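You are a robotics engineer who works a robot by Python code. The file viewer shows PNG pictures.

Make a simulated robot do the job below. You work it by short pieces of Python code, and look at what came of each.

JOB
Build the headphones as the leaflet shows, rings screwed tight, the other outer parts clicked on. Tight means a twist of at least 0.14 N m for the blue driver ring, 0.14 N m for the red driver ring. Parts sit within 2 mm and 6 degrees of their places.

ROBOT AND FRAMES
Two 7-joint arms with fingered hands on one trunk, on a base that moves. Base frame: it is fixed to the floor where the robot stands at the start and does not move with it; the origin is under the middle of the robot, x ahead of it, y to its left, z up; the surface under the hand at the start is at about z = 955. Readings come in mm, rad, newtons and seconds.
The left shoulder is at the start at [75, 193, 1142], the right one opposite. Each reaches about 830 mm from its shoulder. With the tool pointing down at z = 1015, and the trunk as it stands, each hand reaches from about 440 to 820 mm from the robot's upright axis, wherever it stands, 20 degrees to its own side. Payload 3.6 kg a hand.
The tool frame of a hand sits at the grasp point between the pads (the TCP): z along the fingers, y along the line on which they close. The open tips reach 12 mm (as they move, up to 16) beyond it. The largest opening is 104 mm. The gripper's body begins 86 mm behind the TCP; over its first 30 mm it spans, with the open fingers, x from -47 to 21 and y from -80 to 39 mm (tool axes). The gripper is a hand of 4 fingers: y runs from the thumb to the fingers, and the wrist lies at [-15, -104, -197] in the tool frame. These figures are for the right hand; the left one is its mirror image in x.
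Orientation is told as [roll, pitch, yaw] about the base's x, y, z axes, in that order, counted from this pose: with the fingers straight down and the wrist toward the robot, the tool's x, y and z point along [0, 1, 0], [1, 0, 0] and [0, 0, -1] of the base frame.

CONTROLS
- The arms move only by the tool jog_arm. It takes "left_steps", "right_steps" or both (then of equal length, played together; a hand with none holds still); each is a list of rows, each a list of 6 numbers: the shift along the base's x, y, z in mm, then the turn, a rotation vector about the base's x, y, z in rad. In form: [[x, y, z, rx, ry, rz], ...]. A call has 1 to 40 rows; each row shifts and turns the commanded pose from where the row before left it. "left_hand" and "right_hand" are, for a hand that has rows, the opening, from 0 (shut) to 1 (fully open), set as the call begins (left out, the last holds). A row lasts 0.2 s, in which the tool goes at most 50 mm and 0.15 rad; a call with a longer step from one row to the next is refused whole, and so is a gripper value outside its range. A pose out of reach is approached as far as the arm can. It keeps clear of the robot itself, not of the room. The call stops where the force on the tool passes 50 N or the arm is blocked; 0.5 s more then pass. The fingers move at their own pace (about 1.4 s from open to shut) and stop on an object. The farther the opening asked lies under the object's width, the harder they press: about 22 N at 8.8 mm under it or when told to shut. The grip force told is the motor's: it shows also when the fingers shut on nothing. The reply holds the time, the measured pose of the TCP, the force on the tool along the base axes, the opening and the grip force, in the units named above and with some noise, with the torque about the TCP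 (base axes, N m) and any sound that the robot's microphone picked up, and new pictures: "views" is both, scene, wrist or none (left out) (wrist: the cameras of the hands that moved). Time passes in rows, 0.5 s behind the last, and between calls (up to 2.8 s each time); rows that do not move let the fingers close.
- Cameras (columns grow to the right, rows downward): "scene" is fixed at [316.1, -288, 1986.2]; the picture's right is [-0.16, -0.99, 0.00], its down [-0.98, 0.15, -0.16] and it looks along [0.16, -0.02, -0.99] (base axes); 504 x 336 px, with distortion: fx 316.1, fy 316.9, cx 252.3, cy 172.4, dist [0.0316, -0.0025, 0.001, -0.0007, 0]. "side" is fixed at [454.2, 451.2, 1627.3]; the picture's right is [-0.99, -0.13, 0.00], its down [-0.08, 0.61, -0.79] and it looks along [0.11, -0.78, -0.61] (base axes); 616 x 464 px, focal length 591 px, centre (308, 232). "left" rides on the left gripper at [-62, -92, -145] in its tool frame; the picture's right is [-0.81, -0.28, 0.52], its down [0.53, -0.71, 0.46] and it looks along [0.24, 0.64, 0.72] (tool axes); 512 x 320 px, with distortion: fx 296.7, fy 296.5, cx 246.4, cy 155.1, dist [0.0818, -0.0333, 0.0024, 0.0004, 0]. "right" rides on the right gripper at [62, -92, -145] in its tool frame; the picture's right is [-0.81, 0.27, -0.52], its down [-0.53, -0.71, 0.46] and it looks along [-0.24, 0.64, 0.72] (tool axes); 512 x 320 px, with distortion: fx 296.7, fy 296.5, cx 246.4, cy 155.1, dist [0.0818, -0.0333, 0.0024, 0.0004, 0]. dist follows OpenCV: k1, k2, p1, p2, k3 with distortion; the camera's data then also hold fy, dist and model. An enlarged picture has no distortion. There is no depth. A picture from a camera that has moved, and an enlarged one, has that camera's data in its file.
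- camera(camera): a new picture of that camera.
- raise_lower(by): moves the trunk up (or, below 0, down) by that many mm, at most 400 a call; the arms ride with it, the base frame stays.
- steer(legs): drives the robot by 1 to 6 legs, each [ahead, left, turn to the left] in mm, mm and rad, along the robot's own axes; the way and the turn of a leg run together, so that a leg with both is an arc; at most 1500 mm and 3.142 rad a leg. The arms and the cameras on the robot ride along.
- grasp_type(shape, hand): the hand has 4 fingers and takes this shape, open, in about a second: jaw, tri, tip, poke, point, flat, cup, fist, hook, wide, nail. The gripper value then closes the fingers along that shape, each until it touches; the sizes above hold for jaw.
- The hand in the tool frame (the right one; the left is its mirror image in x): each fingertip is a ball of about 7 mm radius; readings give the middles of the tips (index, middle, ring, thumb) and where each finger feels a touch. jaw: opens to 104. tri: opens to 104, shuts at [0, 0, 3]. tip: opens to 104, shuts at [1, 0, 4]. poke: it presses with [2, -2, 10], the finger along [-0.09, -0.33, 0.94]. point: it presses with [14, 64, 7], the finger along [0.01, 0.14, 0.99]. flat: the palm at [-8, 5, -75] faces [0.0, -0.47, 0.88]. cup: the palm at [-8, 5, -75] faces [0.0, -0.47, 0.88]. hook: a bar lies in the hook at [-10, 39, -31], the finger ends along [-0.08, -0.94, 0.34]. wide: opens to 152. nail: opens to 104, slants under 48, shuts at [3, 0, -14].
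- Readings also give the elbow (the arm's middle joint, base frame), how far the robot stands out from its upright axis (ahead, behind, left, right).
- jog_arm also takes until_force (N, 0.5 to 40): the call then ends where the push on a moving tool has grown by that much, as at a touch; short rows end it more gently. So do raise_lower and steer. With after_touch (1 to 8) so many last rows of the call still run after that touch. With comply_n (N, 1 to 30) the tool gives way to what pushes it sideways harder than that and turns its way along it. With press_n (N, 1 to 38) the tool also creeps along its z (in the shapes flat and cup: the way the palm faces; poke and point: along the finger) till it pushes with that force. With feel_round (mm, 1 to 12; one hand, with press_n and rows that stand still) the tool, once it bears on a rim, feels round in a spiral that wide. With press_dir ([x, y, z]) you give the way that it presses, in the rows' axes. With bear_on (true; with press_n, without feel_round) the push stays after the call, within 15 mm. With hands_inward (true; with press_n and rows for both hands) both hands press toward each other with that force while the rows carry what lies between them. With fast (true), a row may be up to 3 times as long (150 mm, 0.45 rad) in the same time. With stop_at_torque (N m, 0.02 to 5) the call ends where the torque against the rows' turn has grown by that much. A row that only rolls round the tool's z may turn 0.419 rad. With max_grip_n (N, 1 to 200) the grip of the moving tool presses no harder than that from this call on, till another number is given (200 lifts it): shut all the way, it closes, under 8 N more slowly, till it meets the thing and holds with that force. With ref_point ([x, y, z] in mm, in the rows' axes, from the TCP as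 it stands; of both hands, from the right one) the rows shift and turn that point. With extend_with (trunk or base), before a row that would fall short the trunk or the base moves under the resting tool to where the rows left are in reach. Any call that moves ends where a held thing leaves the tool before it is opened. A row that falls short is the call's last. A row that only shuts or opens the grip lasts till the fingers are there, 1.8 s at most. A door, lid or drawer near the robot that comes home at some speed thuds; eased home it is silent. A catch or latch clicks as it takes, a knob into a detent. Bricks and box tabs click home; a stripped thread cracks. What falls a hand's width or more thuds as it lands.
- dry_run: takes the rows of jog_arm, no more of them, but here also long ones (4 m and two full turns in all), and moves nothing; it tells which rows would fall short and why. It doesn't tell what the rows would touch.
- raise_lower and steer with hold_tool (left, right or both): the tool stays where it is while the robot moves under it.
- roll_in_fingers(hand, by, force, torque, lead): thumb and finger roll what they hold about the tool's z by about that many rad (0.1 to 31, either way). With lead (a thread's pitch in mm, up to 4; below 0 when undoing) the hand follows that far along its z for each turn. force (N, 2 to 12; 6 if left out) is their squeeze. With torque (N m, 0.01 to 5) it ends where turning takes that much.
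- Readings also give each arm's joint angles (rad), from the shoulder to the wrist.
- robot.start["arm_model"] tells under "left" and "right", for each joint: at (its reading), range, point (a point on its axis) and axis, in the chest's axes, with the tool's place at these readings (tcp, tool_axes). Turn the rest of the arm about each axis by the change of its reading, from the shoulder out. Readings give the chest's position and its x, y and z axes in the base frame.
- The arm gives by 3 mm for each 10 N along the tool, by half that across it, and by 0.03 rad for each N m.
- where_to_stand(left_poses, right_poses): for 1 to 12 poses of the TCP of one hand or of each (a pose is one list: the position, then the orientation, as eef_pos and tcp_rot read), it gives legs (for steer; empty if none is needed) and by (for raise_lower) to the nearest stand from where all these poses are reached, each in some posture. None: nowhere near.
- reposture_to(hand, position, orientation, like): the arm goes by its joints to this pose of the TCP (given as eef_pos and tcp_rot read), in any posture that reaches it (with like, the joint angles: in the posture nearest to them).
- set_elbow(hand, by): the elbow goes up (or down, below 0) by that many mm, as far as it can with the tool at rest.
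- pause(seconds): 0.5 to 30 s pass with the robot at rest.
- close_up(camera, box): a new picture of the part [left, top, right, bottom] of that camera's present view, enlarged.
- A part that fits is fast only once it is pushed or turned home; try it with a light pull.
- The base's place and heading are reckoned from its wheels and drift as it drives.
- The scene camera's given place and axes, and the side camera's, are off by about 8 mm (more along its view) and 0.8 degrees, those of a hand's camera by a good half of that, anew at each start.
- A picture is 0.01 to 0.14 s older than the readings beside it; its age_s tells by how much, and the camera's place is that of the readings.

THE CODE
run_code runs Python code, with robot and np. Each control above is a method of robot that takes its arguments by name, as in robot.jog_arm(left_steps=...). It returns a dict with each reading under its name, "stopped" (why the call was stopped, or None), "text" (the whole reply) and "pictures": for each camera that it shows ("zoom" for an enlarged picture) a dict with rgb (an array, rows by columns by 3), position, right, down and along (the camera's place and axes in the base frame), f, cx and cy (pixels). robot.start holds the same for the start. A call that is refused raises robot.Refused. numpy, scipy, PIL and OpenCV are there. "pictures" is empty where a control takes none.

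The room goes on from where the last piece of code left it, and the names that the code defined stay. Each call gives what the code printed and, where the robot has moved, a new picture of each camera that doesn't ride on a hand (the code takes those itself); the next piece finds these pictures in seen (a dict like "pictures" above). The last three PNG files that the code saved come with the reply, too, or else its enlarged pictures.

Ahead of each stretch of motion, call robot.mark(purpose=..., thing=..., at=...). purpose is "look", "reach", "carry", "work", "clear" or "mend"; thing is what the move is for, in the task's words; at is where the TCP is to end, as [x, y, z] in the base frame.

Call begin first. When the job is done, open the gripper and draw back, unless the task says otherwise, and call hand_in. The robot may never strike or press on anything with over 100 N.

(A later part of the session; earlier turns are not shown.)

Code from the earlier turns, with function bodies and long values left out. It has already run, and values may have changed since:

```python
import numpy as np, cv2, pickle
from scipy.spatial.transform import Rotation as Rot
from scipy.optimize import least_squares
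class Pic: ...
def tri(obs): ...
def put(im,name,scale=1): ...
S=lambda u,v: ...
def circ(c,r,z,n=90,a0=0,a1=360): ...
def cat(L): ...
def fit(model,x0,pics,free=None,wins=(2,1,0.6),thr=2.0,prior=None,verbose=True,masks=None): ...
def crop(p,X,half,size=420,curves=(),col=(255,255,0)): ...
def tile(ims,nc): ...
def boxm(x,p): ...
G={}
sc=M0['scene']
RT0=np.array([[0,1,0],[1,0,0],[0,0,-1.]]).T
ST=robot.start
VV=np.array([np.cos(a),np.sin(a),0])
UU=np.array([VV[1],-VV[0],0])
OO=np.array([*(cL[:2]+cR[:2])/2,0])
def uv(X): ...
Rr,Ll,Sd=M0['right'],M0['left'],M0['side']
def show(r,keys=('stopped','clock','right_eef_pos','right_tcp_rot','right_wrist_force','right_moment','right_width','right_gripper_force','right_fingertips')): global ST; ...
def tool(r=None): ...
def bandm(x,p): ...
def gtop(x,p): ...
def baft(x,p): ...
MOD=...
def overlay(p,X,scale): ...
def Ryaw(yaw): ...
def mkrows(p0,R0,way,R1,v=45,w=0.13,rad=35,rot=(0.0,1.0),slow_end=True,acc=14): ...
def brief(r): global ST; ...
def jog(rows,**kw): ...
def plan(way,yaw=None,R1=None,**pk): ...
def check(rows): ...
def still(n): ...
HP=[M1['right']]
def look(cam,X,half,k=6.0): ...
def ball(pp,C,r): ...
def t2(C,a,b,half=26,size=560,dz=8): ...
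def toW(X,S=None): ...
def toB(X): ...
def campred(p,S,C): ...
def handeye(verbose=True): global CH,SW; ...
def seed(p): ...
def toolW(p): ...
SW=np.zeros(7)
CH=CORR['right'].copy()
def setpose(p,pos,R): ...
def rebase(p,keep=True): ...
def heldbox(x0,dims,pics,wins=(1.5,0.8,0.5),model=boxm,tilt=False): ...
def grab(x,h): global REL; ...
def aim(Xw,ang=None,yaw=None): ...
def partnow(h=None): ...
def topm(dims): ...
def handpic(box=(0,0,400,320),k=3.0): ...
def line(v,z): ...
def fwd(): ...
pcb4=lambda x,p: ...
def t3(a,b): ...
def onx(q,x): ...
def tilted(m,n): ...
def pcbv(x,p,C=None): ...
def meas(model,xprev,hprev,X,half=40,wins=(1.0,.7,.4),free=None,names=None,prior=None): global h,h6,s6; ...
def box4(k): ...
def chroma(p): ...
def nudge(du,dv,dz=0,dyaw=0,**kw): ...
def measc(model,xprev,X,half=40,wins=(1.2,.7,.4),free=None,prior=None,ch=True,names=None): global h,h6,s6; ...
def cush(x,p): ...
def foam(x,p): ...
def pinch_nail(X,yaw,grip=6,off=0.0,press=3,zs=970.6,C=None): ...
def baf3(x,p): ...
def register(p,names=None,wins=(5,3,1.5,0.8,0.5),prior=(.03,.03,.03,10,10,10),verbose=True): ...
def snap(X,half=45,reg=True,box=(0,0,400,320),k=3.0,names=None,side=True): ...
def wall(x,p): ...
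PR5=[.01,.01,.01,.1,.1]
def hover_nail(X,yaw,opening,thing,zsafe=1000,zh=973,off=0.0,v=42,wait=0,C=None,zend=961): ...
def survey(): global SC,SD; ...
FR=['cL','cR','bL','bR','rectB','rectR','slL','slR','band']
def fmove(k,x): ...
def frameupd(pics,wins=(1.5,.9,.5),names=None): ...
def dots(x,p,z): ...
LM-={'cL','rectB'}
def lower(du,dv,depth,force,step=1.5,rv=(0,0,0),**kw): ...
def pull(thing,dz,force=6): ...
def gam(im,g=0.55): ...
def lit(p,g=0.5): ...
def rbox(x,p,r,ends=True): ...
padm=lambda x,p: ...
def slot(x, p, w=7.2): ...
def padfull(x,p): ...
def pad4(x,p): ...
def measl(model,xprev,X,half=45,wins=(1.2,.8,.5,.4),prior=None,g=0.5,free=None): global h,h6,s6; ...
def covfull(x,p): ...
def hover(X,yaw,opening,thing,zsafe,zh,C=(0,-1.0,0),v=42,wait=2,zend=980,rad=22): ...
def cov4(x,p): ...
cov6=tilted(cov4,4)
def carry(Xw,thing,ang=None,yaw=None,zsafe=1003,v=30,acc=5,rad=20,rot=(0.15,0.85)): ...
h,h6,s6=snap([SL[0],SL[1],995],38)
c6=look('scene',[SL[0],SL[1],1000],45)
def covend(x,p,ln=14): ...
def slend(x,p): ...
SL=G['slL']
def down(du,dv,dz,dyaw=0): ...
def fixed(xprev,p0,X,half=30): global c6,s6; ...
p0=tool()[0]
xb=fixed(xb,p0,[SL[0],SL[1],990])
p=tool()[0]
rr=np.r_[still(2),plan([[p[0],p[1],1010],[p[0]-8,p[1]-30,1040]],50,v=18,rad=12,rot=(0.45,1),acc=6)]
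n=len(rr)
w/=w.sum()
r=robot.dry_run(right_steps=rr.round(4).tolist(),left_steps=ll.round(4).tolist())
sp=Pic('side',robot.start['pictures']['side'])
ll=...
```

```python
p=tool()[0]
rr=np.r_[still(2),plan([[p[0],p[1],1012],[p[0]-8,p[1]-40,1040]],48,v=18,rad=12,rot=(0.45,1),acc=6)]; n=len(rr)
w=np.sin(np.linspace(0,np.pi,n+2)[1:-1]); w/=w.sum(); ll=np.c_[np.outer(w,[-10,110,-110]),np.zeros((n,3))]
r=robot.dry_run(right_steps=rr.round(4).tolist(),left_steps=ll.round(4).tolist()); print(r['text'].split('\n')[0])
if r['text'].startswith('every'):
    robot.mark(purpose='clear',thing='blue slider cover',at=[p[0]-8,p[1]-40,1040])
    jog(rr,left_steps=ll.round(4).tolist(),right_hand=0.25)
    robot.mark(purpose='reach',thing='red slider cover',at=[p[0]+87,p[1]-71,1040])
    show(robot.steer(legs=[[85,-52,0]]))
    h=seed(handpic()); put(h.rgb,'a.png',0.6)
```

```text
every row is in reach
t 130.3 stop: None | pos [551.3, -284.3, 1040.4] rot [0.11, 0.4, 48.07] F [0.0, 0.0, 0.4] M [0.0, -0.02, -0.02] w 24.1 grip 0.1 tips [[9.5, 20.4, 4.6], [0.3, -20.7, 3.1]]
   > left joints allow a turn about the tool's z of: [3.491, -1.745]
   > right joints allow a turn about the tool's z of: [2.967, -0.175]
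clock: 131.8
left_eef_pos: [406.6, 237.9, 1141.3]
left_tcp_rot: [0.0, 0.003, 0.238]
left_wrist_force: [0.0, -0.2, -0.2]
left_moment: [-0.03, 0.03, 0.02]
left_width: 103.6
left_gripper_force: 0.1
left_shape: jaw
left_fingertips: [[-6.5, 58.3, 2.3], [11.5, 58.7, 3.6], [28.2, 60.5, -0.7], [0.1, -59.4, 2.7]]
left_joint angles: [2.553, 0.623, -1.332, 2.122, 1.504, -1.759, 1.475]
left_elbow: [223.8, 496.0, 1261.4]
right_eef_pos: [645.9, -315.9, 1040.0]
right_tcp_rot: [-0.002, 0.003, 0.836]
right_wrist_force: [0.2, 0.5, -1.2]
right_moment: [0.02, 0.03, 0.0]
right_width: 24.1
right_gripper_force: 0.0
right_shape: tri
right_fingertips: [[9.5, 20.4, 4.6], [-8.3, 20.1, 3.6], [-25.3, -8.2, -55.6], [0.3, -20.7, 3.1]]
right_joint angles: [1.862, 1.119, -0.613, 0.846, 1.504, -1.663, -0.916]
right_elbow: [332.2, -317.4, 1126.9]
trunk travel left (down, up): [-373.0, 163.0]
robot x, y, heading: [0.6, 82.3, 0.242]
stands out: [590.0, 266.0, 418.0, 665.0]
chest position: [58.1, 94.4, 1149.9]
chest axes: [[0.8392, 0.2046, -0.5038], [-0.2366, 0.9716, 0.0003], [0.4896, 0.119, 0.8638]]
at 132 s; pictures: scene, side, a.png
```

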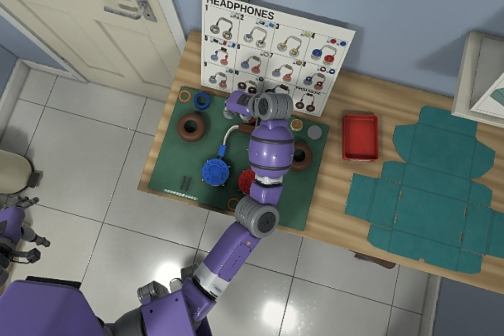

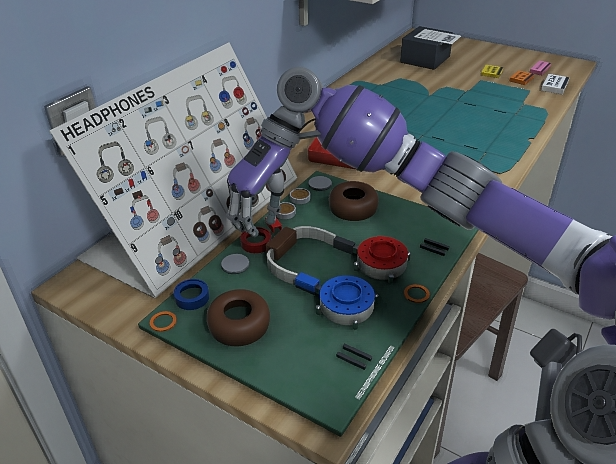

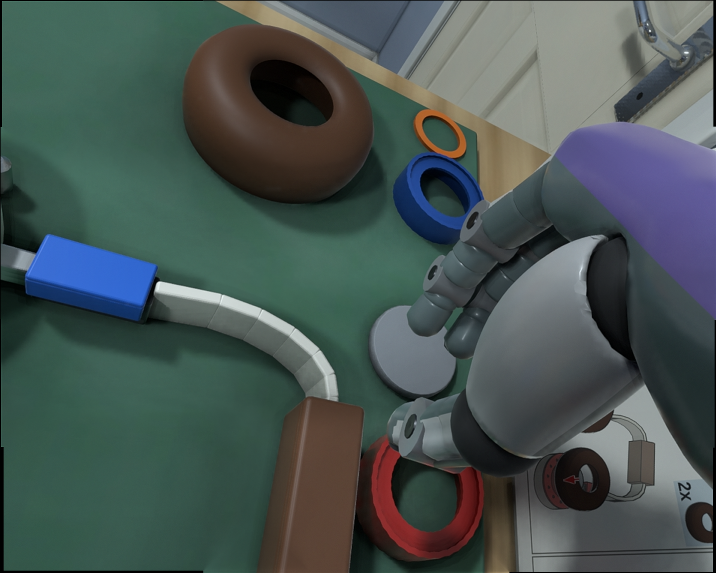

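```python
handeye(False); print(SW,CH); HPA=HP; HP=[]; SWA=SW.copy()
survey()
frameupd([SC,SD],names=['rbaf','bbaf','slR'])
LM.discard('slL'); SL=G['slL']
G['bcov']=fit(cov4,[SL[0],SL[1],991.3,SL[3]],[lit(SC,.7),lit(SD,.7)],wins=(1.2,.8,.5)); print('blue cover vs slider',uv(G['bcov'])-uv(SL)); MOD['bcov']=cov4; FR.append('bcov'); LM.add('bcov'); LM.add('pad')
X=register(h,wins=(5,3,1.5,.8,.5)); print('seen-read',toolW(h)[0]-toW(h.tool[0]),np.degrees(Rot.from_matrix(toolW(h)[1]@h.tool[1].T).as_rotvec()))
HP.append(h)
def restand():
    global SW
    def res(y):
        S=SWA.copy(); S[[0,1,2,5]]=y; out=[]
        for p in HP:
            pos,R=p.pose(); pos2,R2=campred(p,S,CH); out+=[(pos2+R2[2]*200-pos-R[2]*200)/0.6,Rot.from_matrix(R2.T@R).as_rotvec()/0.002]
        return np.r_[np.concatenate(out),(y[2]-SWA[2])/0.3]
    y=least_squares(res,SW[[0,1,2,5]],x_scale='jac').x; SW=SWA.copy(); SW[[0,1,2,5]]=y; print('SW',SW[:3].round(2),np.degrees(SW[5]).round(2))
restand()
G['cu1']=fit(cush,G['cu1'],[chroma(q) for q in(SC,SD,h)],free=[0,1],wins=(5,3,2,1,.6))
fit(covfull,G['rcov'],[lit(SD,.7)],free=[0,1,3],wins=(1.2,.8,.4))
put(overlay(h,X,0.6),'a.png'); print(uv(G['rcov']),uv(G['rring']),uv(G['d1']),uv(G['d2']),uv(G['m1']),uv(G['m2']),uv(G['g1']),uv(G['bring']),uv(G['cu1']))
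```

```text
[ 1.81914281  1.99984046  2.43163946 -0.00105499  0.00051534  0.00318216
 -0.00583576] [ 1.30597952  3.32638292 -6.6087941   0.00114539 -0.00241771  0.00284003]
fit [0.36, -0.22, -0.22] n 546 inl 515 med 0.06
cups at [-59.99   0.26] [59.1  -0.64] angle -24.96
fit [558.1, -242.83, 992.27, -24.44] n 113 inl 111 med 0.09
blue cover vs slider [-0.09 -1.    3.78]
reg inl 316 of 330 med 0.049; seen-read [-1.45469742  0.22113897 -0.42728403] [-0.04748927  0.14957951  0.17921709]
SW [0.37 2.23 2.34] 0.18
fit [650.5, -155.74, 961.03, 46.63, 44.95, 15.43, 17.31] n 166 inl 147 med 0.1
fit [642.71, -400.8, 983.48, -56.13, 35.11, 18.1, 970.6] n 56 inl 54 med 0.03
[ 48.85 215.47 983.48] [ -7.6  213.43 985.78] [ 95.29 221.33 981.67] [150.81 223.99 981.72] [-73.13 209.16 975.51] [214.42 217.45 975.79] [-235.11  221.42  971.97] [-172.37  218.29  986.69] [-177.31  120.6   961.03]
at 132 s; pictures: a.png
```

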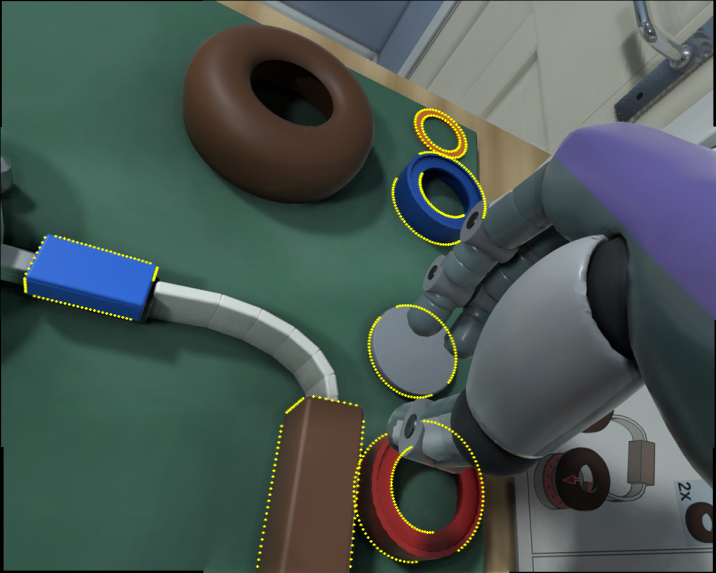

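```python
A=tri([(Sd,S(99,543)),(Ll,(283,335)),(Rr,(862,181)),(sc,(364,42))]); Bq=tri([(Sd,S(660,76)),(sc,(1072,229))]); C9=tri([(Sd,S(17,347)),(Ll,(246,55)),(Rr,(1058,24))]); C6=tri([(Sd,S(85,47)),(Rr,(1453,60))])
print(uv(A),uv(Bq),uv(C9),uv(C6))
RC=G['rcov']; yaw=RC[3]+90-np.degrees(SW[5]); print(yaw)
p=tool()[0]; B=toB(RC[:3])-Ryaw(yaw).as_matrix()@RT0@np.array([3.5,-0.2,0])
rows=plan([[B[0],B[1],1030],[B[0],B[1],1004]],yaw,v=30,rad=25,rot=(0,0.8),acc=7)
assert check(rows); robot.mark(purpose='reach',thing='red slider cover',at=[B[0],B[1],981]); jog(rows)
h,h6,s6=snap(RC[:3],45); restand()
tp,tR=toolW(h); print('cover in tool',((RC[:3]-tp)@tR).round(2),'ring in tool',((G['rring'][:3]-tp)@tR).round(1))
put(tile([crop(lit(q,.7),RC[:3]+[0,0,5],45,520,[covfull(RC,q)[0]]) for q in(h6,s6)],2),'a.png')
```

```text
[-196.64  277.53  962.25] [222.71 279.9  957.66] [-182.25  318.74 1037.  ] [ -82.38  361.84 1111.9 ]
33.97444194174856
8 rows: every row is in reach
t 133.7 stop: None | pos [643.6, -407.8, 1004.7] rot [-0.11, -0.11, 33.98] F [-0.3, 0.0, -0.4] M [0.01, 0.01, -0.05] w 24.1 grip 0.2 tips [[9.5, 20.4, 4.6], [0.3, -20.7, 3.1]]
   > right joints allow a turn about the tool's z of: [2.618, 0.0]
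reg inl 281 of 295 med 0.061; tool seen - read [ 0.78 -0.64  0.56]
SW [0.8  1.97 2.43] 0.16
cover in tool [ 4.15  1.01 24.05] ring in tool [35.2 48.2 21.7]
at 134 s; pictures: scene, side, a.png
```

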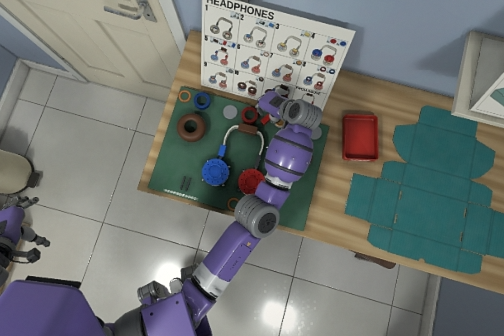

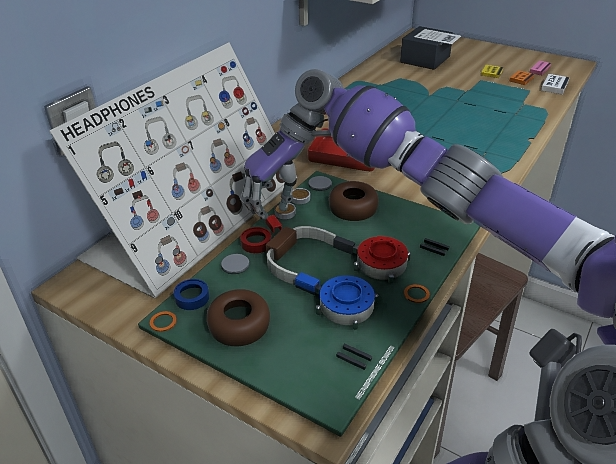

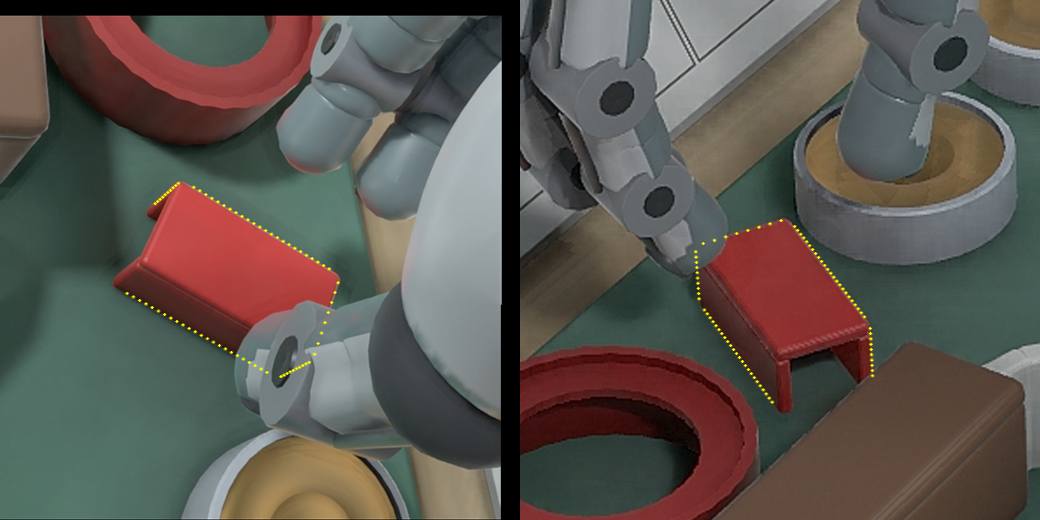

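```python
d=tool()[1]@np.array([-0.9,0.2,0])
r=jog([[d[0]*.6,d[1]*.6,-2,0,0,0],[d[0]*.4,d[1]*.4,-4,0,0,0]]+[[0,0,-4.8,0,0,0]]*3+[[0,0,-3.4,0,0,0]],until_force=3)
if r['right_eef_pos'][2]<983:
    jog(still(1),right_hand=0.0,max_grip_n=12); LM.discard('rcov')
h,h6,s6=snap(RC[:3],40)
xb=fit(cov4,RC[:4],[lit(h6,.7),lit(s6,.7)],free=[0,1,3],wins=(2,1.2,.6)); grab(xb,h)
put(tile([crop(lit(q,.7),RC[:3],40,480,[cov4(xb,q)[0]]) for q in(h6,s6)],2),'a.png')
```

```text
t 135.2 stop: None | pos [646.0, -406.2, 980.6] rot [-0.11, -0.11, 33.98] F [0.7, 0.7, -0.4] M [0.02, -0.03, -0.02] w 24.1 grip 0.1 tips [[9.5, 20.4, 4.6], [0.3, -20.7, 3.1]]
   > right joints allow a turn about the tool's z of: [2.618, 0.0]
t 136.5 stop: None | pos [646.0, -406.0, 980.2] rot [-0.11, -0.11, 33.98] F [0.2, 0.3, 0.0] M [-0.02, -0.03, 0.0] w 13.6 grip 11.8 tips [[9.5, 13.9, 4.5], [-0.2, -12.7, 2.5]]
   > right_mean force: [0.04, 0.0, 0.17]
   > right_touch: [[9.1, 9.7, 4.3], [-9.1, 10.2, 3.9], -, [0.0, -8.1, 2.5]]
   > right joints allow a turn about the tool's z of: [2.618, 0.0]
reg inl 192 of 199 med 0.037; tool seen - read [-0.67 -1.84 -0.02]
fit [642.9, -400.93, 983.48, -55.75] n 69 inl 64 med 0.07
in tool [ 4.48 -0.07 -0.8 ] -89.84
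at 137 s; pictures: scene, side, a.png
```

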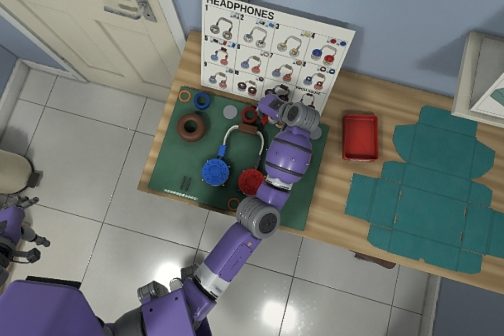

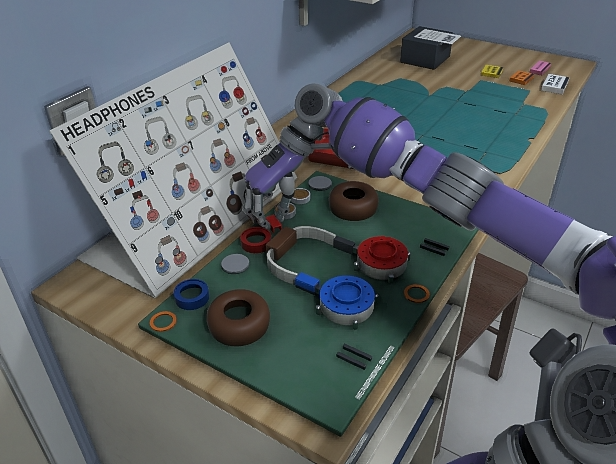

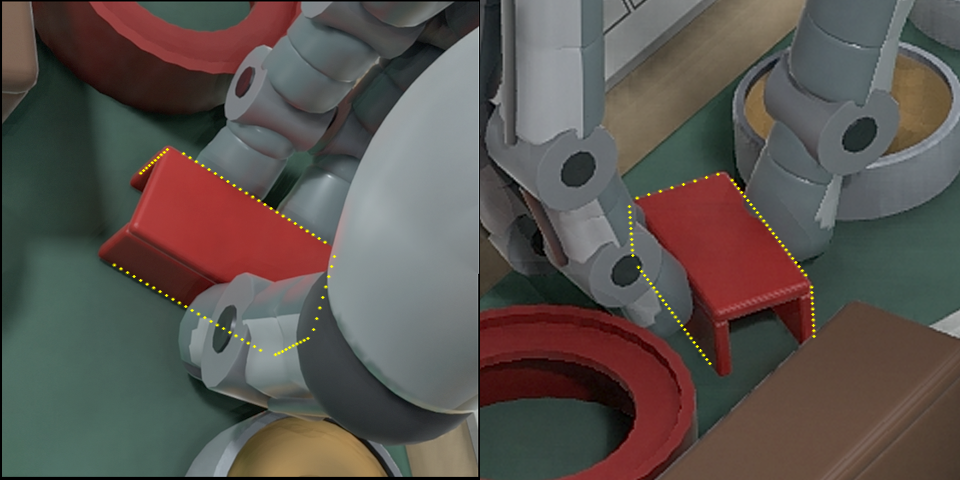

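```python
SR=G['slR']; print(uv(SR),uv(G['slL']),uv(G['bcov'])); restand()
carry([*(SR[:3]-0.4*VV)[:2],1006.5],'red slider cover',ang=SR[3],zsafe=1026,v=35,acc=6)
h,h6,s6=snap([SR[0],SR[1],995],38); c6=look('scene',[SR[0],SR[1],1000],42)
x0=partnow(h); xb=fit(covend,x0,[lit(c6,.7),lit(s6,.7)],free=[0,1,2],wins=(1.8,1.3,.9,.6)); print('expected',x0.round(2),'error',uv(xb)-uv(SR))
put(tile([crop(lit(q,.7),[SR[0],SR[1],997],32,480,[covend(xb,q)[0] if q is not h6 else cov4(xb,q)[0]]) for q in(h6,s6,c6)],3),'a.png')
```

```text
[ 59.66  72.68 989.29] [-59.59  73.81 988.49] [-59.68  72.81 992.27]
SW [0.8  1.97 2.43] 0.16
12 rows: every row is in reach
t 139.4 stop: None | pos [510.4, -356.6, 1003.9] rot [0.23, 0.34, 64.8] F [0.0, -0.5, -0.6] M [-0.03, 0.01, 0.0] w 13.4 grip 12.1 tips [[7.9, 13.4, 4.1], [-0.5, -13.6, 2.7]]
   > right_touch: [[7.5, 9.3, 4.0], [-8.9, 9.9, 2.9], -, [0.1, -9.2, 3.5]]
   > right joints allow a turn about the tool's z of: [1.571, -0.524]
reg inl 428 of 447 med 0.07; tool seen - read [ 0.06 -0.69  0.75]
fit [506.77, -352.77, 1007.71, -24.95] n 83 inl 77 med 0.09
expected [ 507.19 -352.83 1007.86  -24.95] error [ 1.99 -0.83 18.42]
at 139 s; pictures: scene, side, a.png
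```

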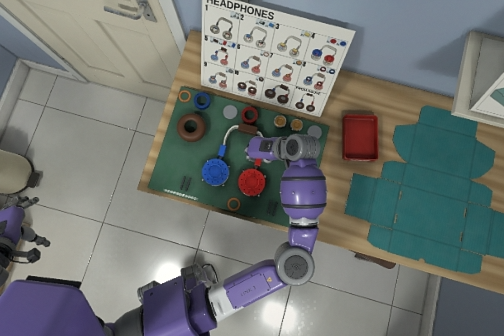

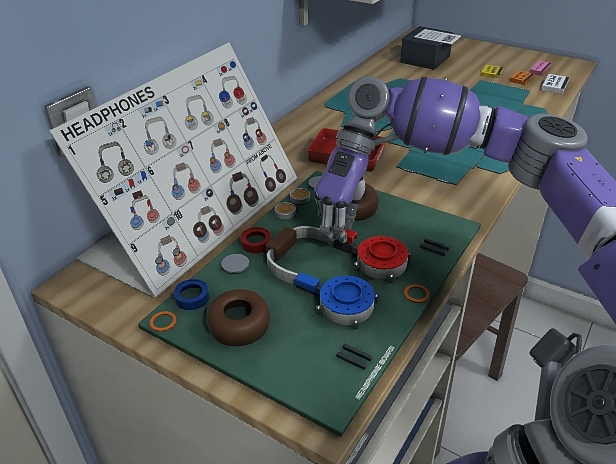

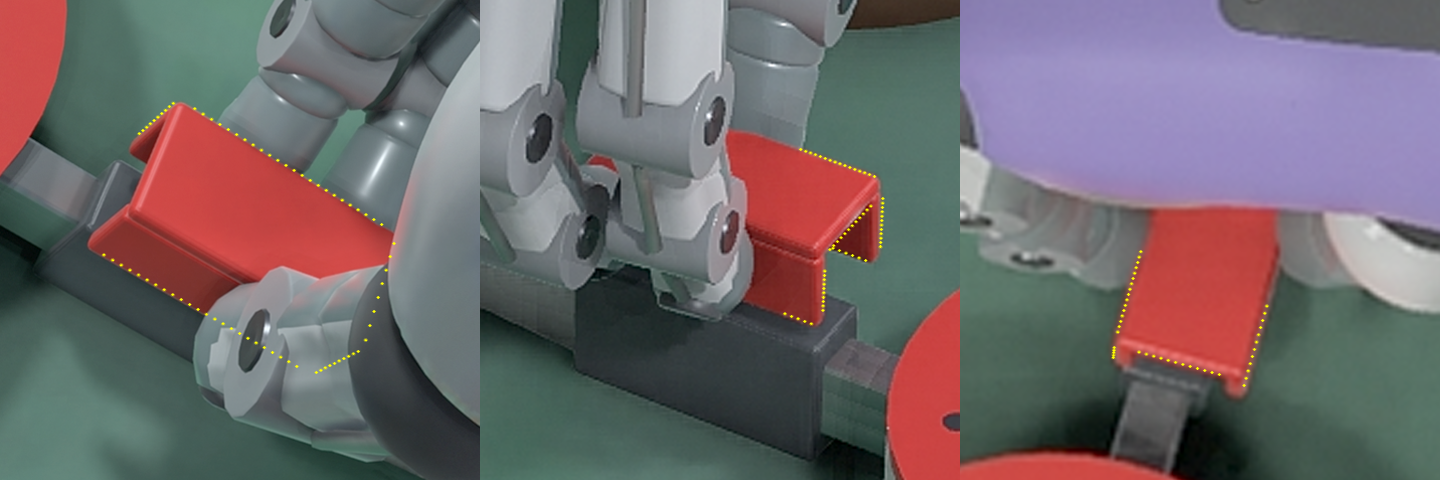

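```python
p0=tool()[0]; down(-1.9,0.4,-3.3)
xb=fixed(xb,p0,[SR[0],SR[1],997]); e=uv(xb)-uv(SR); print('error',e)
if abs(e[0])<1.0:
    p0=tool()[0]; robot.mark(purpose='work',thing='red slider cover',at=[p0[0],p0[1],988.5])
    lower(-e[0],-e[1]-0.3,e[2]-2.5+2.2,7,step=1.8)
c6=look('scene',[SR[0],SR[1],990],40); s6=look('side',[SR[0],SR[1],990],30)
put(tile([crop(lit(q,.7),[SR[0],SR[1],990],30,480) for q in(c6,s6)],2),'a.png')
```

```text
t 140.3 stop: None | pos [511.1, -353.7, 1001.4] rot [0.23, 0.34, 64.8] F [-0.3, 0.0, -0.2] M [0.01, 0.0, -0.01] w 13.4 grip 12.4 tips [[7.9, 13.4, 4.1], [-0.5, -13.6, 2.7]]
   > right_touch: [[7.9, 8.5, 4.6], [-8.9, 9.4, 2.4], -, [0.3, -8.9, 3.4]]
   > right joints allow a turn about the tool's z of: [1.571, -0.524]
fit [507.71, -350.74, 1004.13, -24.95] n 76 inl 73 med 0.13
error [-0.25 -0.82 14.84]
t 142.1 stop: stopped in row 7 (right hand): the force on the tool changed by as much as was asked; the commanded pose now lies on the row's line, as far along as the tool got | pos [511.2, -354.4, 999.3] rot [0.06, 0.17, 64.74] F [0.5, -0.5, 0.4] M [0.0, 0.01, -0.01] w 13.3 grip 11.9 tips [[7.9, 13.4, 4.1], [-1.4, -14.4, 3.2]]
   > right_touch: [[7.3, 8.6, 3.8], [-9.5, 9.0, 3.1], -, [-0.7, -9.3, 3.0]]
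   > right joints allow a turn about the tool's z of: [1.571, -0.524]
   > stopped in row 7 (right hand): the force on the tool changed by as much as was asked; the commanded pose now lies on the row's line, as far along as the tool got
at 142 s; pictures: scene, side, a.png
```

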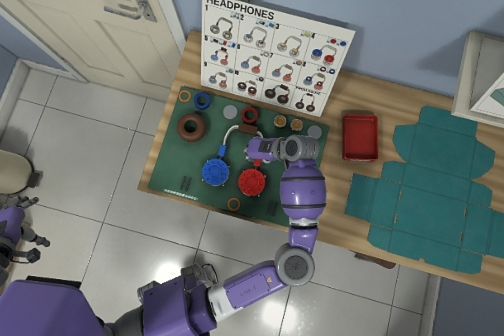

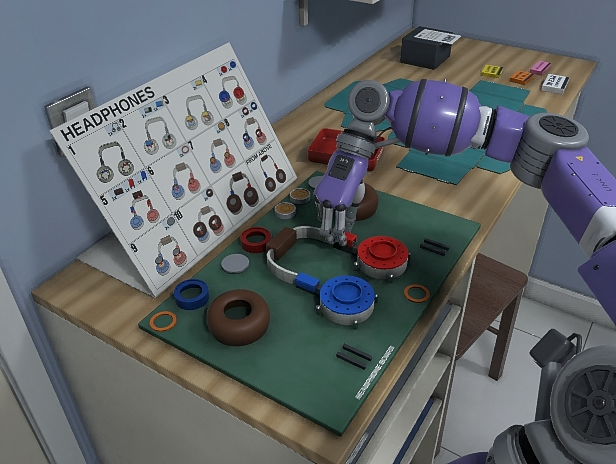

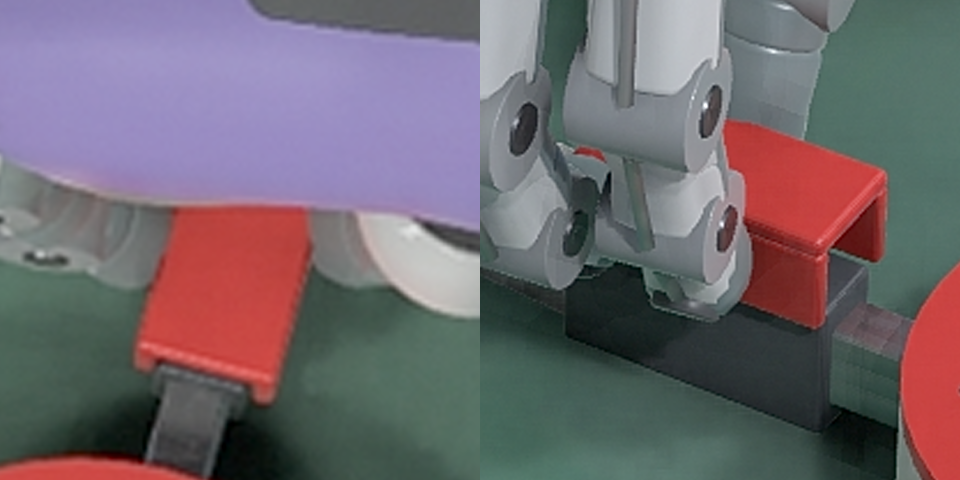

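```python
xb=fit(covend,xb+[0,-0.7,-2,0],[lit(c6,.7),lit(s6,.7)],free=[0,1,2],wins=(1.3,.9,.6)); print('error',uv(xb)-uv(SR))
h,h6,s6=snap([SR[0],SR[1],995],34)
x6=fit(cov6,[*xb,0,0],[lit(h6,.7),lit(s6,.7),lit(c6,.7)],wins=(1,.6,.4),prior=[.01,.01,.01,.01,.3,.3]); print(uv(x6)-uv(SR))
sr=fit(boxm,SR,[lit(q,.7) for q in(h6,s6,c6)],free=[0,1],wins=(.8,.5,.4)); print('slider',uv(sr)-uv(SR))
put(tile([crop(lit(q,.7),[SR[0],SR[1],992],26,500,[cov6(x6,q)[0],boxm(sr,q)[0]]) for q in(h6,s6,c6)],3),'a.png')
```

```text
fit [507.26, -351.12, 1002.49, -24.95] n 93 inl 81 med 0.09
error [ 0.28 -1.07 13.2 ]
reg inl 412 of 441 med 0.067; tool seen - read [-0.37 -0.96  0.27]
fit [507.46, -351.29, 1002.34, -24.27, -0.55, 1.15] n 112 inl 101 med 0.08
[ 0.36 -0.81 13.05]
fit [507.96, -351.15, 989.29, -24.98, 38.18, 11.85, 970.51] n 47 inl 39 med 0.05
slider [ 0.03 -0.42  0.  ]
at 142 s; pictures: a.png
```

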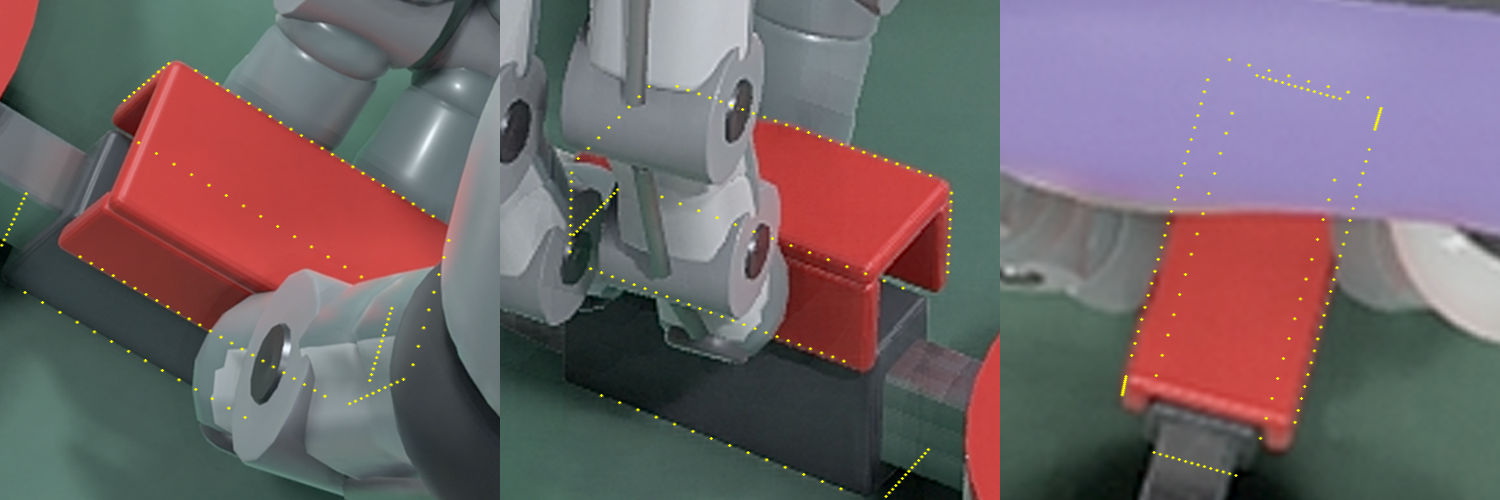

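```python
d=-0.35*UU+0.12*VV
r=jog([[d[0],d[1],0,0,0,0]]*3+[[0]*6]*5,press_n=3)
if r['right_eef_pos'][2]<995: r=jog(still(5),press_n=8)
c6=look('scene',[SR[0],SR[1],990],40); s6=look('side',[SR[0],SR[1],990],30)
put(tile([crop(lit(q,.7),[SR[0],SR[1],990],30,480) for q in(c6,s6)],2),'a.png')
```

```text
t 144.1 stop: None | pos [512.6, -355.5, 990.2] rot [0.06, 0.06, 64.86] F [-0.4, -0.5, 2.9] M [0.02, -0.02, -0.04] w 13.1 grip 12.1 tips [[7.9, 13.4, 4.1], [-1.4, -14.4, 3.2]]
   > right_mean force: [-0.21, -0.08, 0.36]
   > right_touch: [[7.8, 8.7, 4.5], [-8.9, 8.7, 3.1], -, [-0.4, -9.2, 3.6]]
   > right joints allow a turn about the tool's z of: [1.396, -0.524]
   > heard: snap
t 145.2 stop: None | pos [511.5, -354.6, 989.7] rot [-0.11, -0.06, 64.63] F [0.1, -0.8, 8.1] M [0.0, 0.02, 0.01] w 13.2 grip 12.1 tips [[8.2, 12.7, 4.8], [-1.4, -14.4, 3.2]]
   > right_mean force: [-0.74, -0.5, 5.88]
   > right_touch: [[7.9, 9.5, 4.3], [-8.9, 9.3, 2.5], -, [0.2, -8.2, 2.9]]
   > right joints allow a turn about the tool's z of: [1.396, -0.524]
at 145 s; pictures: scene, side, a.png
```

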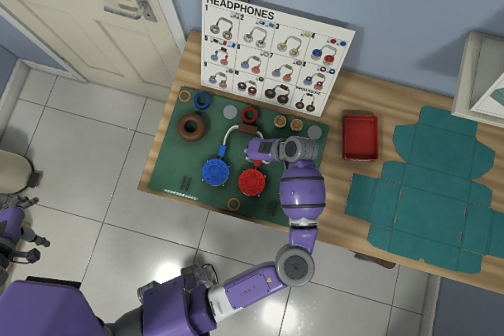

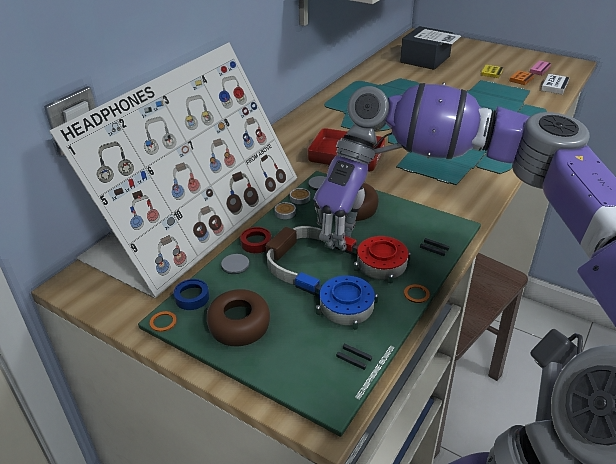

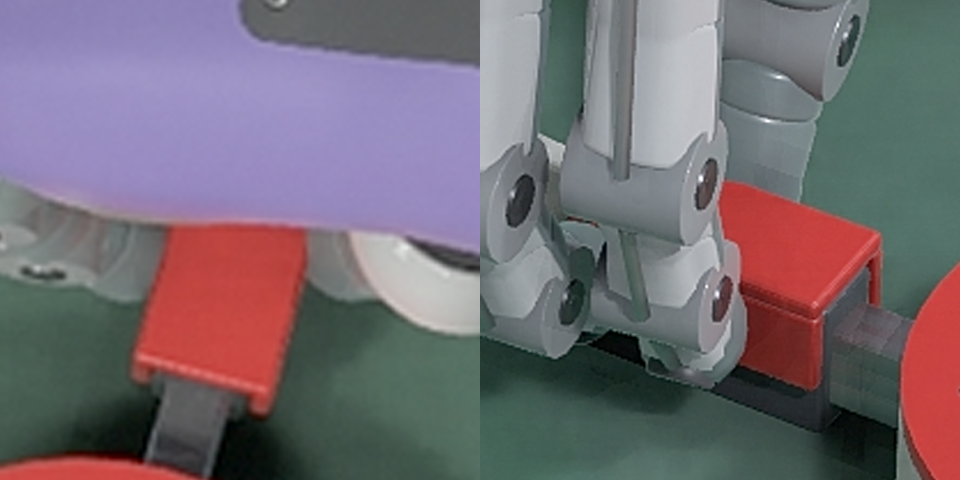

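```python
pull('red slider cover',5.0,10.5)
G['rcov']=np.array([SR[0],SR[1],992.3,SR[3]]); MOD['rcov']=cov4; LM.discard('slR')
g2=fit(gtop,G['g2'],[look('scene',G['g2'][:3],30),look('side',G['g2'][:3],28)],free=[0,1],wins=(2,1,.5)); G['g2']=g2
yaw=42; p=tool()[0]; B=toB(g2[:3])-Ryaw(yaw).as_matrix()@RT0@np.array([0.8,-0.3,0])
rows=np.r_[still(2),plan([[p[0],p[1],1034],[B[0],B[1],1034]],yaw,v=42,rad=22,rot=(0.2,1),acc=8)]
ok=check(np.r_[rows,[[0,0,-37,0,0,0]]*2])
if ok:
    robot.mark(purpose='reach',thing='gasket',at=[B[0],B[1],961]); jog(rows,right_hand=0.25)
    brief(robot.grasp_type(shape='nail',hand='right')); print(ST['right_joint angles'])
    c6=look('scene',OO+80*VV+[0,0,985],130); s7=look('side',OO+80*VV+[0,0,985],130); frameupd([c6,s7],names=['rbaf','bbaf','bcov','pad'])
    G['rcov']=fit(cov4,G['rcov'],[lit(c6,.7),lit(s7,.7)],wins=(1.2,.8,.5)); print('red cover vs slider',uv(G['rcov'])-uv(G['slR'])); FR.append('rcov'); LM.add('rcov')
    put(tile([crop(lit(q,.7),OO+90*VV+[0,0,985],110,600) for q in(c6,s7)],2),'a.png')
```

```text
t 146.4 stop: None | pos [511.8, -355.2, 989.8] rot [0.11, 0.17, 64.8] F [-0.1, -0.2, -0.3] M [0.01, 0.0, 0.03] w 13.0 grip 12.3 tips [[7.5, 14.1, 4.6], [-1.4, -14.4, 3.2]]
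   > right_mean force: [-0.29, 0.01, -0.96]
   > right_touch: [[8.0, 8.8, 4.3], [-8.5, 9.1, 2.4], -, [-0.9, -8.8, 2.8]]
   > right joints allow a turn about the tool's z of: [1.396, -0.524]
fit [384.19, -253.76, 972.54, 19.88, 972.53, 14.82] n 166 inl 166 med 0.05
14 rows: every row is in reach
t 150.1 stop: None | pos [384.2, -256.1, 1035.4] rot [0.17, 0.0, 42.11] F [0.0, 0.3, -0.2] M [0.0, -0.01, 0.01] w 24.9 grip 0.1 tips [[8.7, 20.7, 3.4], [-0.5, -21.3, 2.7]]
   > right joints allow a turn about the tool's z of: [0.524, -1.571]
t 151.0 stop: None | pos [384.3, -256.1, 1035.4] rot [0.17, 0.0, 42.11] F [-0.1, -0.6, -0.5] M [-0.01, 0.0, 0.02] w 96.2 grip 0.1 tips [[0.8, 56.3, 2.4], [0.1, -57.8, 2.3]]
[1.484, 2.325, -0.998, 2.175, 2.381, -0.897, -0.733]
fit [0.37, -0.83, 0.28] n 778 inl 742 med 0.09
cups at [-59.39   0.64] [59.7   0.33] angle -24.68
fit [508.63, -351.63, 992.26, -23.57] n 111 inl 107 med 0.03
red cover vs slider [-0.06 -0.58  2.97]
at 151 s; pictures: scene, side, a.png
```

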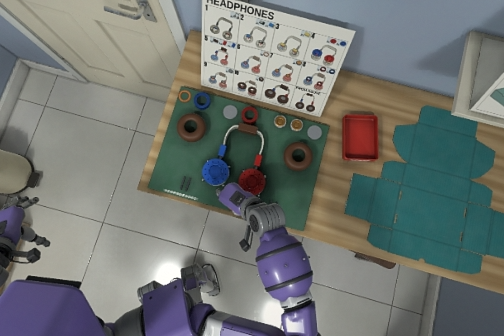

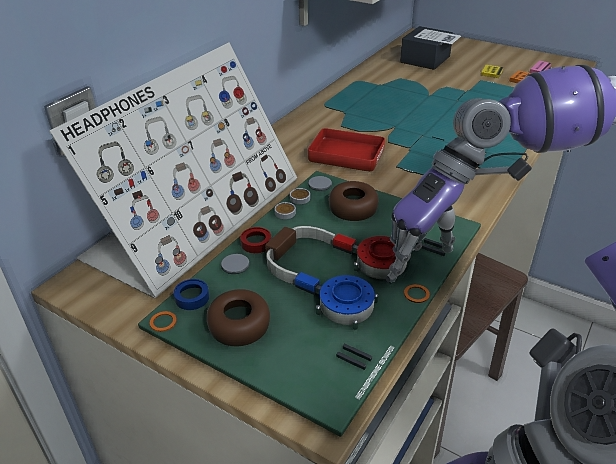

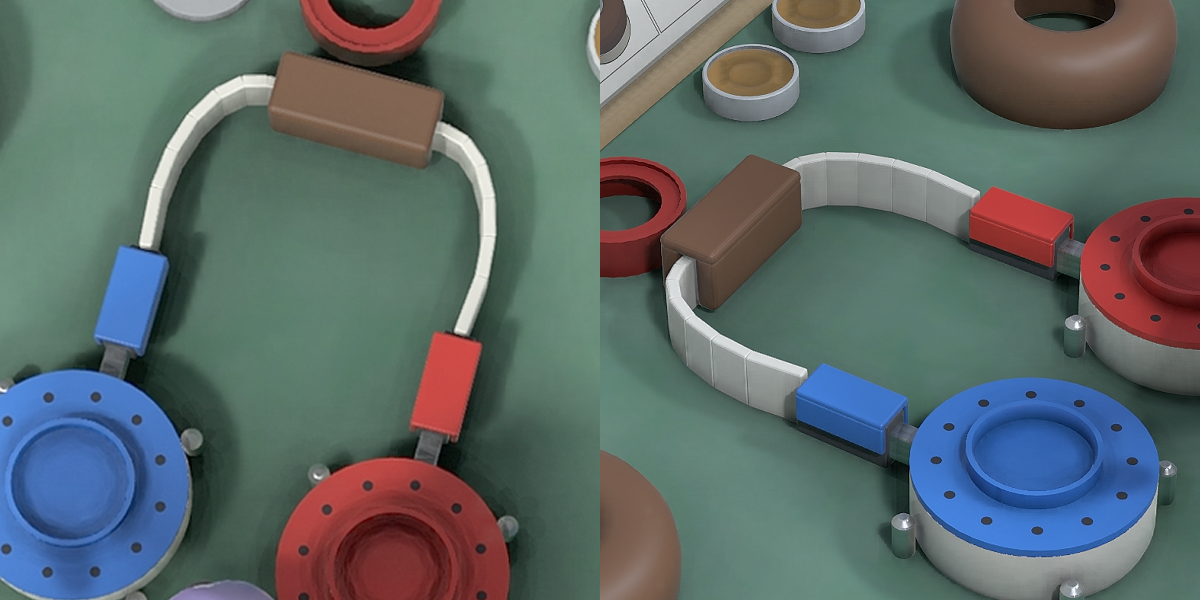

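```python
jog(np.r_[still(1),plan([[B[0],B[1],971]],yaw,v=12,acc=3.5)],right_hand=0.44)
h,h6,s6=snap(g2[:3],42); restand()
pinch_nail(g2[:3],yaw,grip=5)
LM.discard('g2')
h,h6,s6=snap(g2[:3],32)
def gas3(x,p): return cat([circ(x,19.88,x[2],60),circ(x,14.82,x[2],50)])
gas5=tilted(gas3,3)
x5=fit(gas5,[*g2[:3],0,0],[h6,s6],wins=(2,1.2,.6,.4),prior=PR5); grab(x5[:3],h)
put(tile([crop(q,g2[:3]+[0,0,3],32,560,[gas5(x5,q)[0]]) for q in(h6,s6)],2),'a.png')
```

```text
t 154.7 stop: None | pos [383.7, -255.4, 970.0] rot [0.23, 0.0, 42.11] F [0.2, -0.5, 0.7] M [-0.01, 0.02, 0.0] w 44.5 grip 0.0 tips [[1.2, 30.1, -13.6], [1.4, -30.8, -14.6]]
   > right joints allow a turn about the tool's z of: [0.524, -1.92]
reg inl 206 of 224 med 0.03; tool seen - read [-0.17  0.34  0.12]
SW [0.77 1.77 2.51] 0.11
correction [ 0.53 -1.07] gap 9.4
t 156.1 stop: None | pos [385.4, -256.6, 961.3] rot [-0.23, -0.23, 41.54] F [-0.5, -0.7, 2.3] M [-0.04, 0.05, -0.02] w 44.5 grip 0.0 tips [[1.2, 30.1, -13.6], [0.5, -30.6, -14.6]]
   > right_mean force: [-0.2, 0.14, 0.19]
   > right_touch: [-, -, -, [-3.1, -24.6, -5.6]]
   > right joints allow a turn about the tool's z of: [0.524, -1.92]
t 157.8 stop: None | pos [385.2, -256.5, 961.0] rot [-0.17, -0.23, 41.71] F [-1.6, -1.7, 3.1] M [0.03, 0.01, 0.03] w 33.6 grip 5.0 tips [[2.2, 23.3, -14.0], [2.5, -26.0, -14.8]]
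   > right_mean force: [-0.1, -0.33, 3.03]
   > right_touch: [[0.7, 19.0, -7.8], -, -, [1.0, -19.7, -7.7]]
   > right joints allow a turn about the tool's z of: [0.524, -1.92]
reg inl 76 of 93 med 0.056; TOO FEW, kept the readings; tool seen - read [-0.  0.  0.]
fit [383.49, -253.59, 972.9, -0.1, -0.1] n 116 inl 110 med 0.02
in tool [ 2.97 -1.22 -9.23] 0
at 158 s; pictures: scene, side, a.png
```

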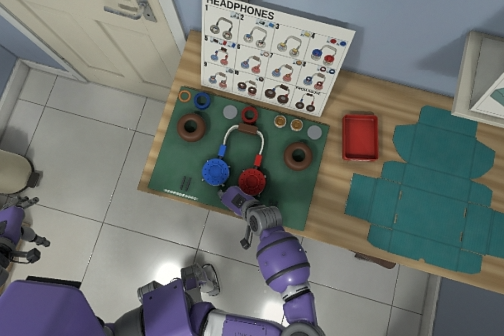

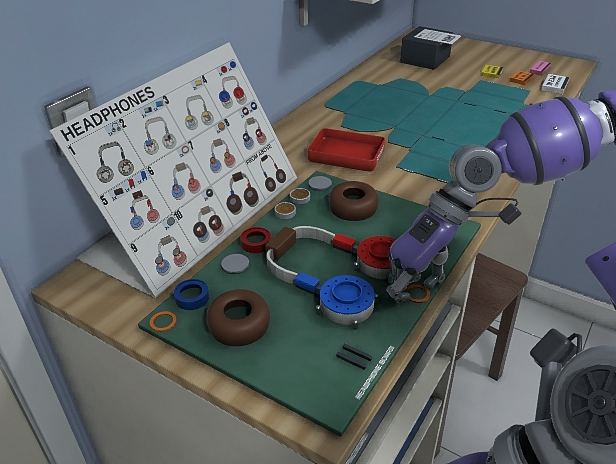

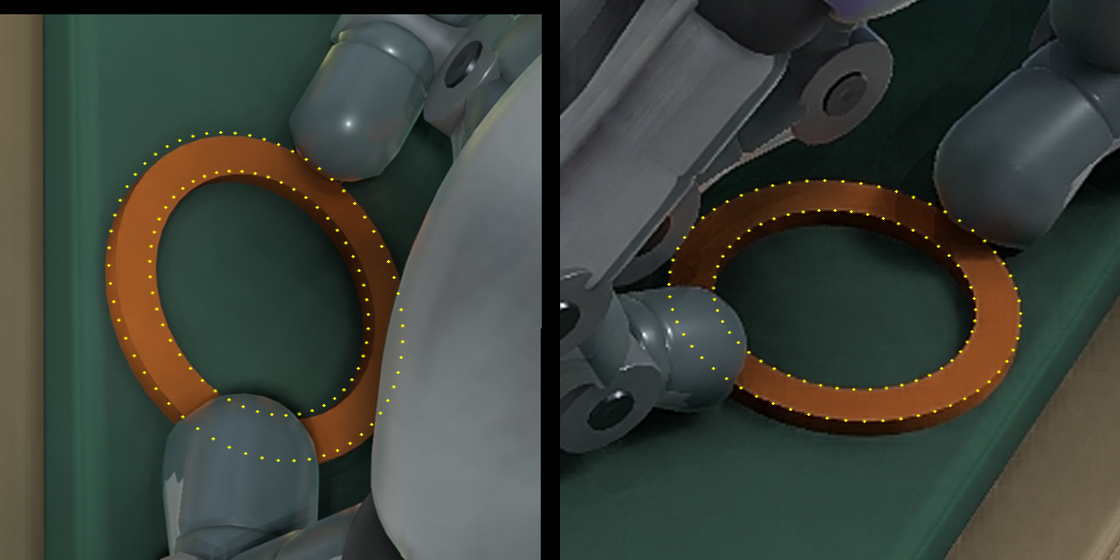

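```python
RBF=G['rbaf']
carry([RBF[0],RBF[1],1011.5],'gasket',yaw=30,zsafe=1012,v=18,acc=5,rad=14)
h,h6,s6=snap([RBF[0],RBF[1],1005],34)
x0=partnow(h)[:3]; x5=fit(gas5,[*x0,0,0],[h6,s6],wins=(2.5,1.5,.8,.4),prior=PR5)
def boss(x,p): return cat([circ(x,23.05,x[2],70),circ(x,20.96,x[2],70)])
print('expected',x0.round(2),'error',uv(x5)-uv([RBF[0],RBF[1],RBF[7]]))
put(tile([crop(q,[RBF[0],RBF[1],1005],34,560,[gas5(x5,q)[0],boss([RBF[0],RBF[1],RBF[7]],q)[0][::2]]) for q in(h6,s6)],2),'a.png')
```

```text
12 rows: every row is in reach
t 160.5 stop: None | pos [442.8, -323.8, 996.7] rot [-0.34, 0.29, 30.19] F [0.2, 0.1, 0.6] M [-0.03, -0.01, 0.0] w 33.1 grip 4.8 tips [[2.2, 23.3, -14.0], [1.3, -24.2, -14.7]]
   > right_touch: [[-0.4, 19.0, -7.6], -, -, [0.6, -19.5, -6.6]]
   > right joints allow a turn about the tool's z of: [0.524, -1.396]
reg inl 234 of 259 med 0.117; tool seen - read [-0.24  0.37  0.2 ]
fit [441.45, -319.9, 1007.89, -2.32, 0.04] n 87 inl 75 med 0.08
expected [ 441.03 -319.31 1008.61] error [-0.81 -1.66  4.24]
at 160 s; pictures: scene, side, a.png
```

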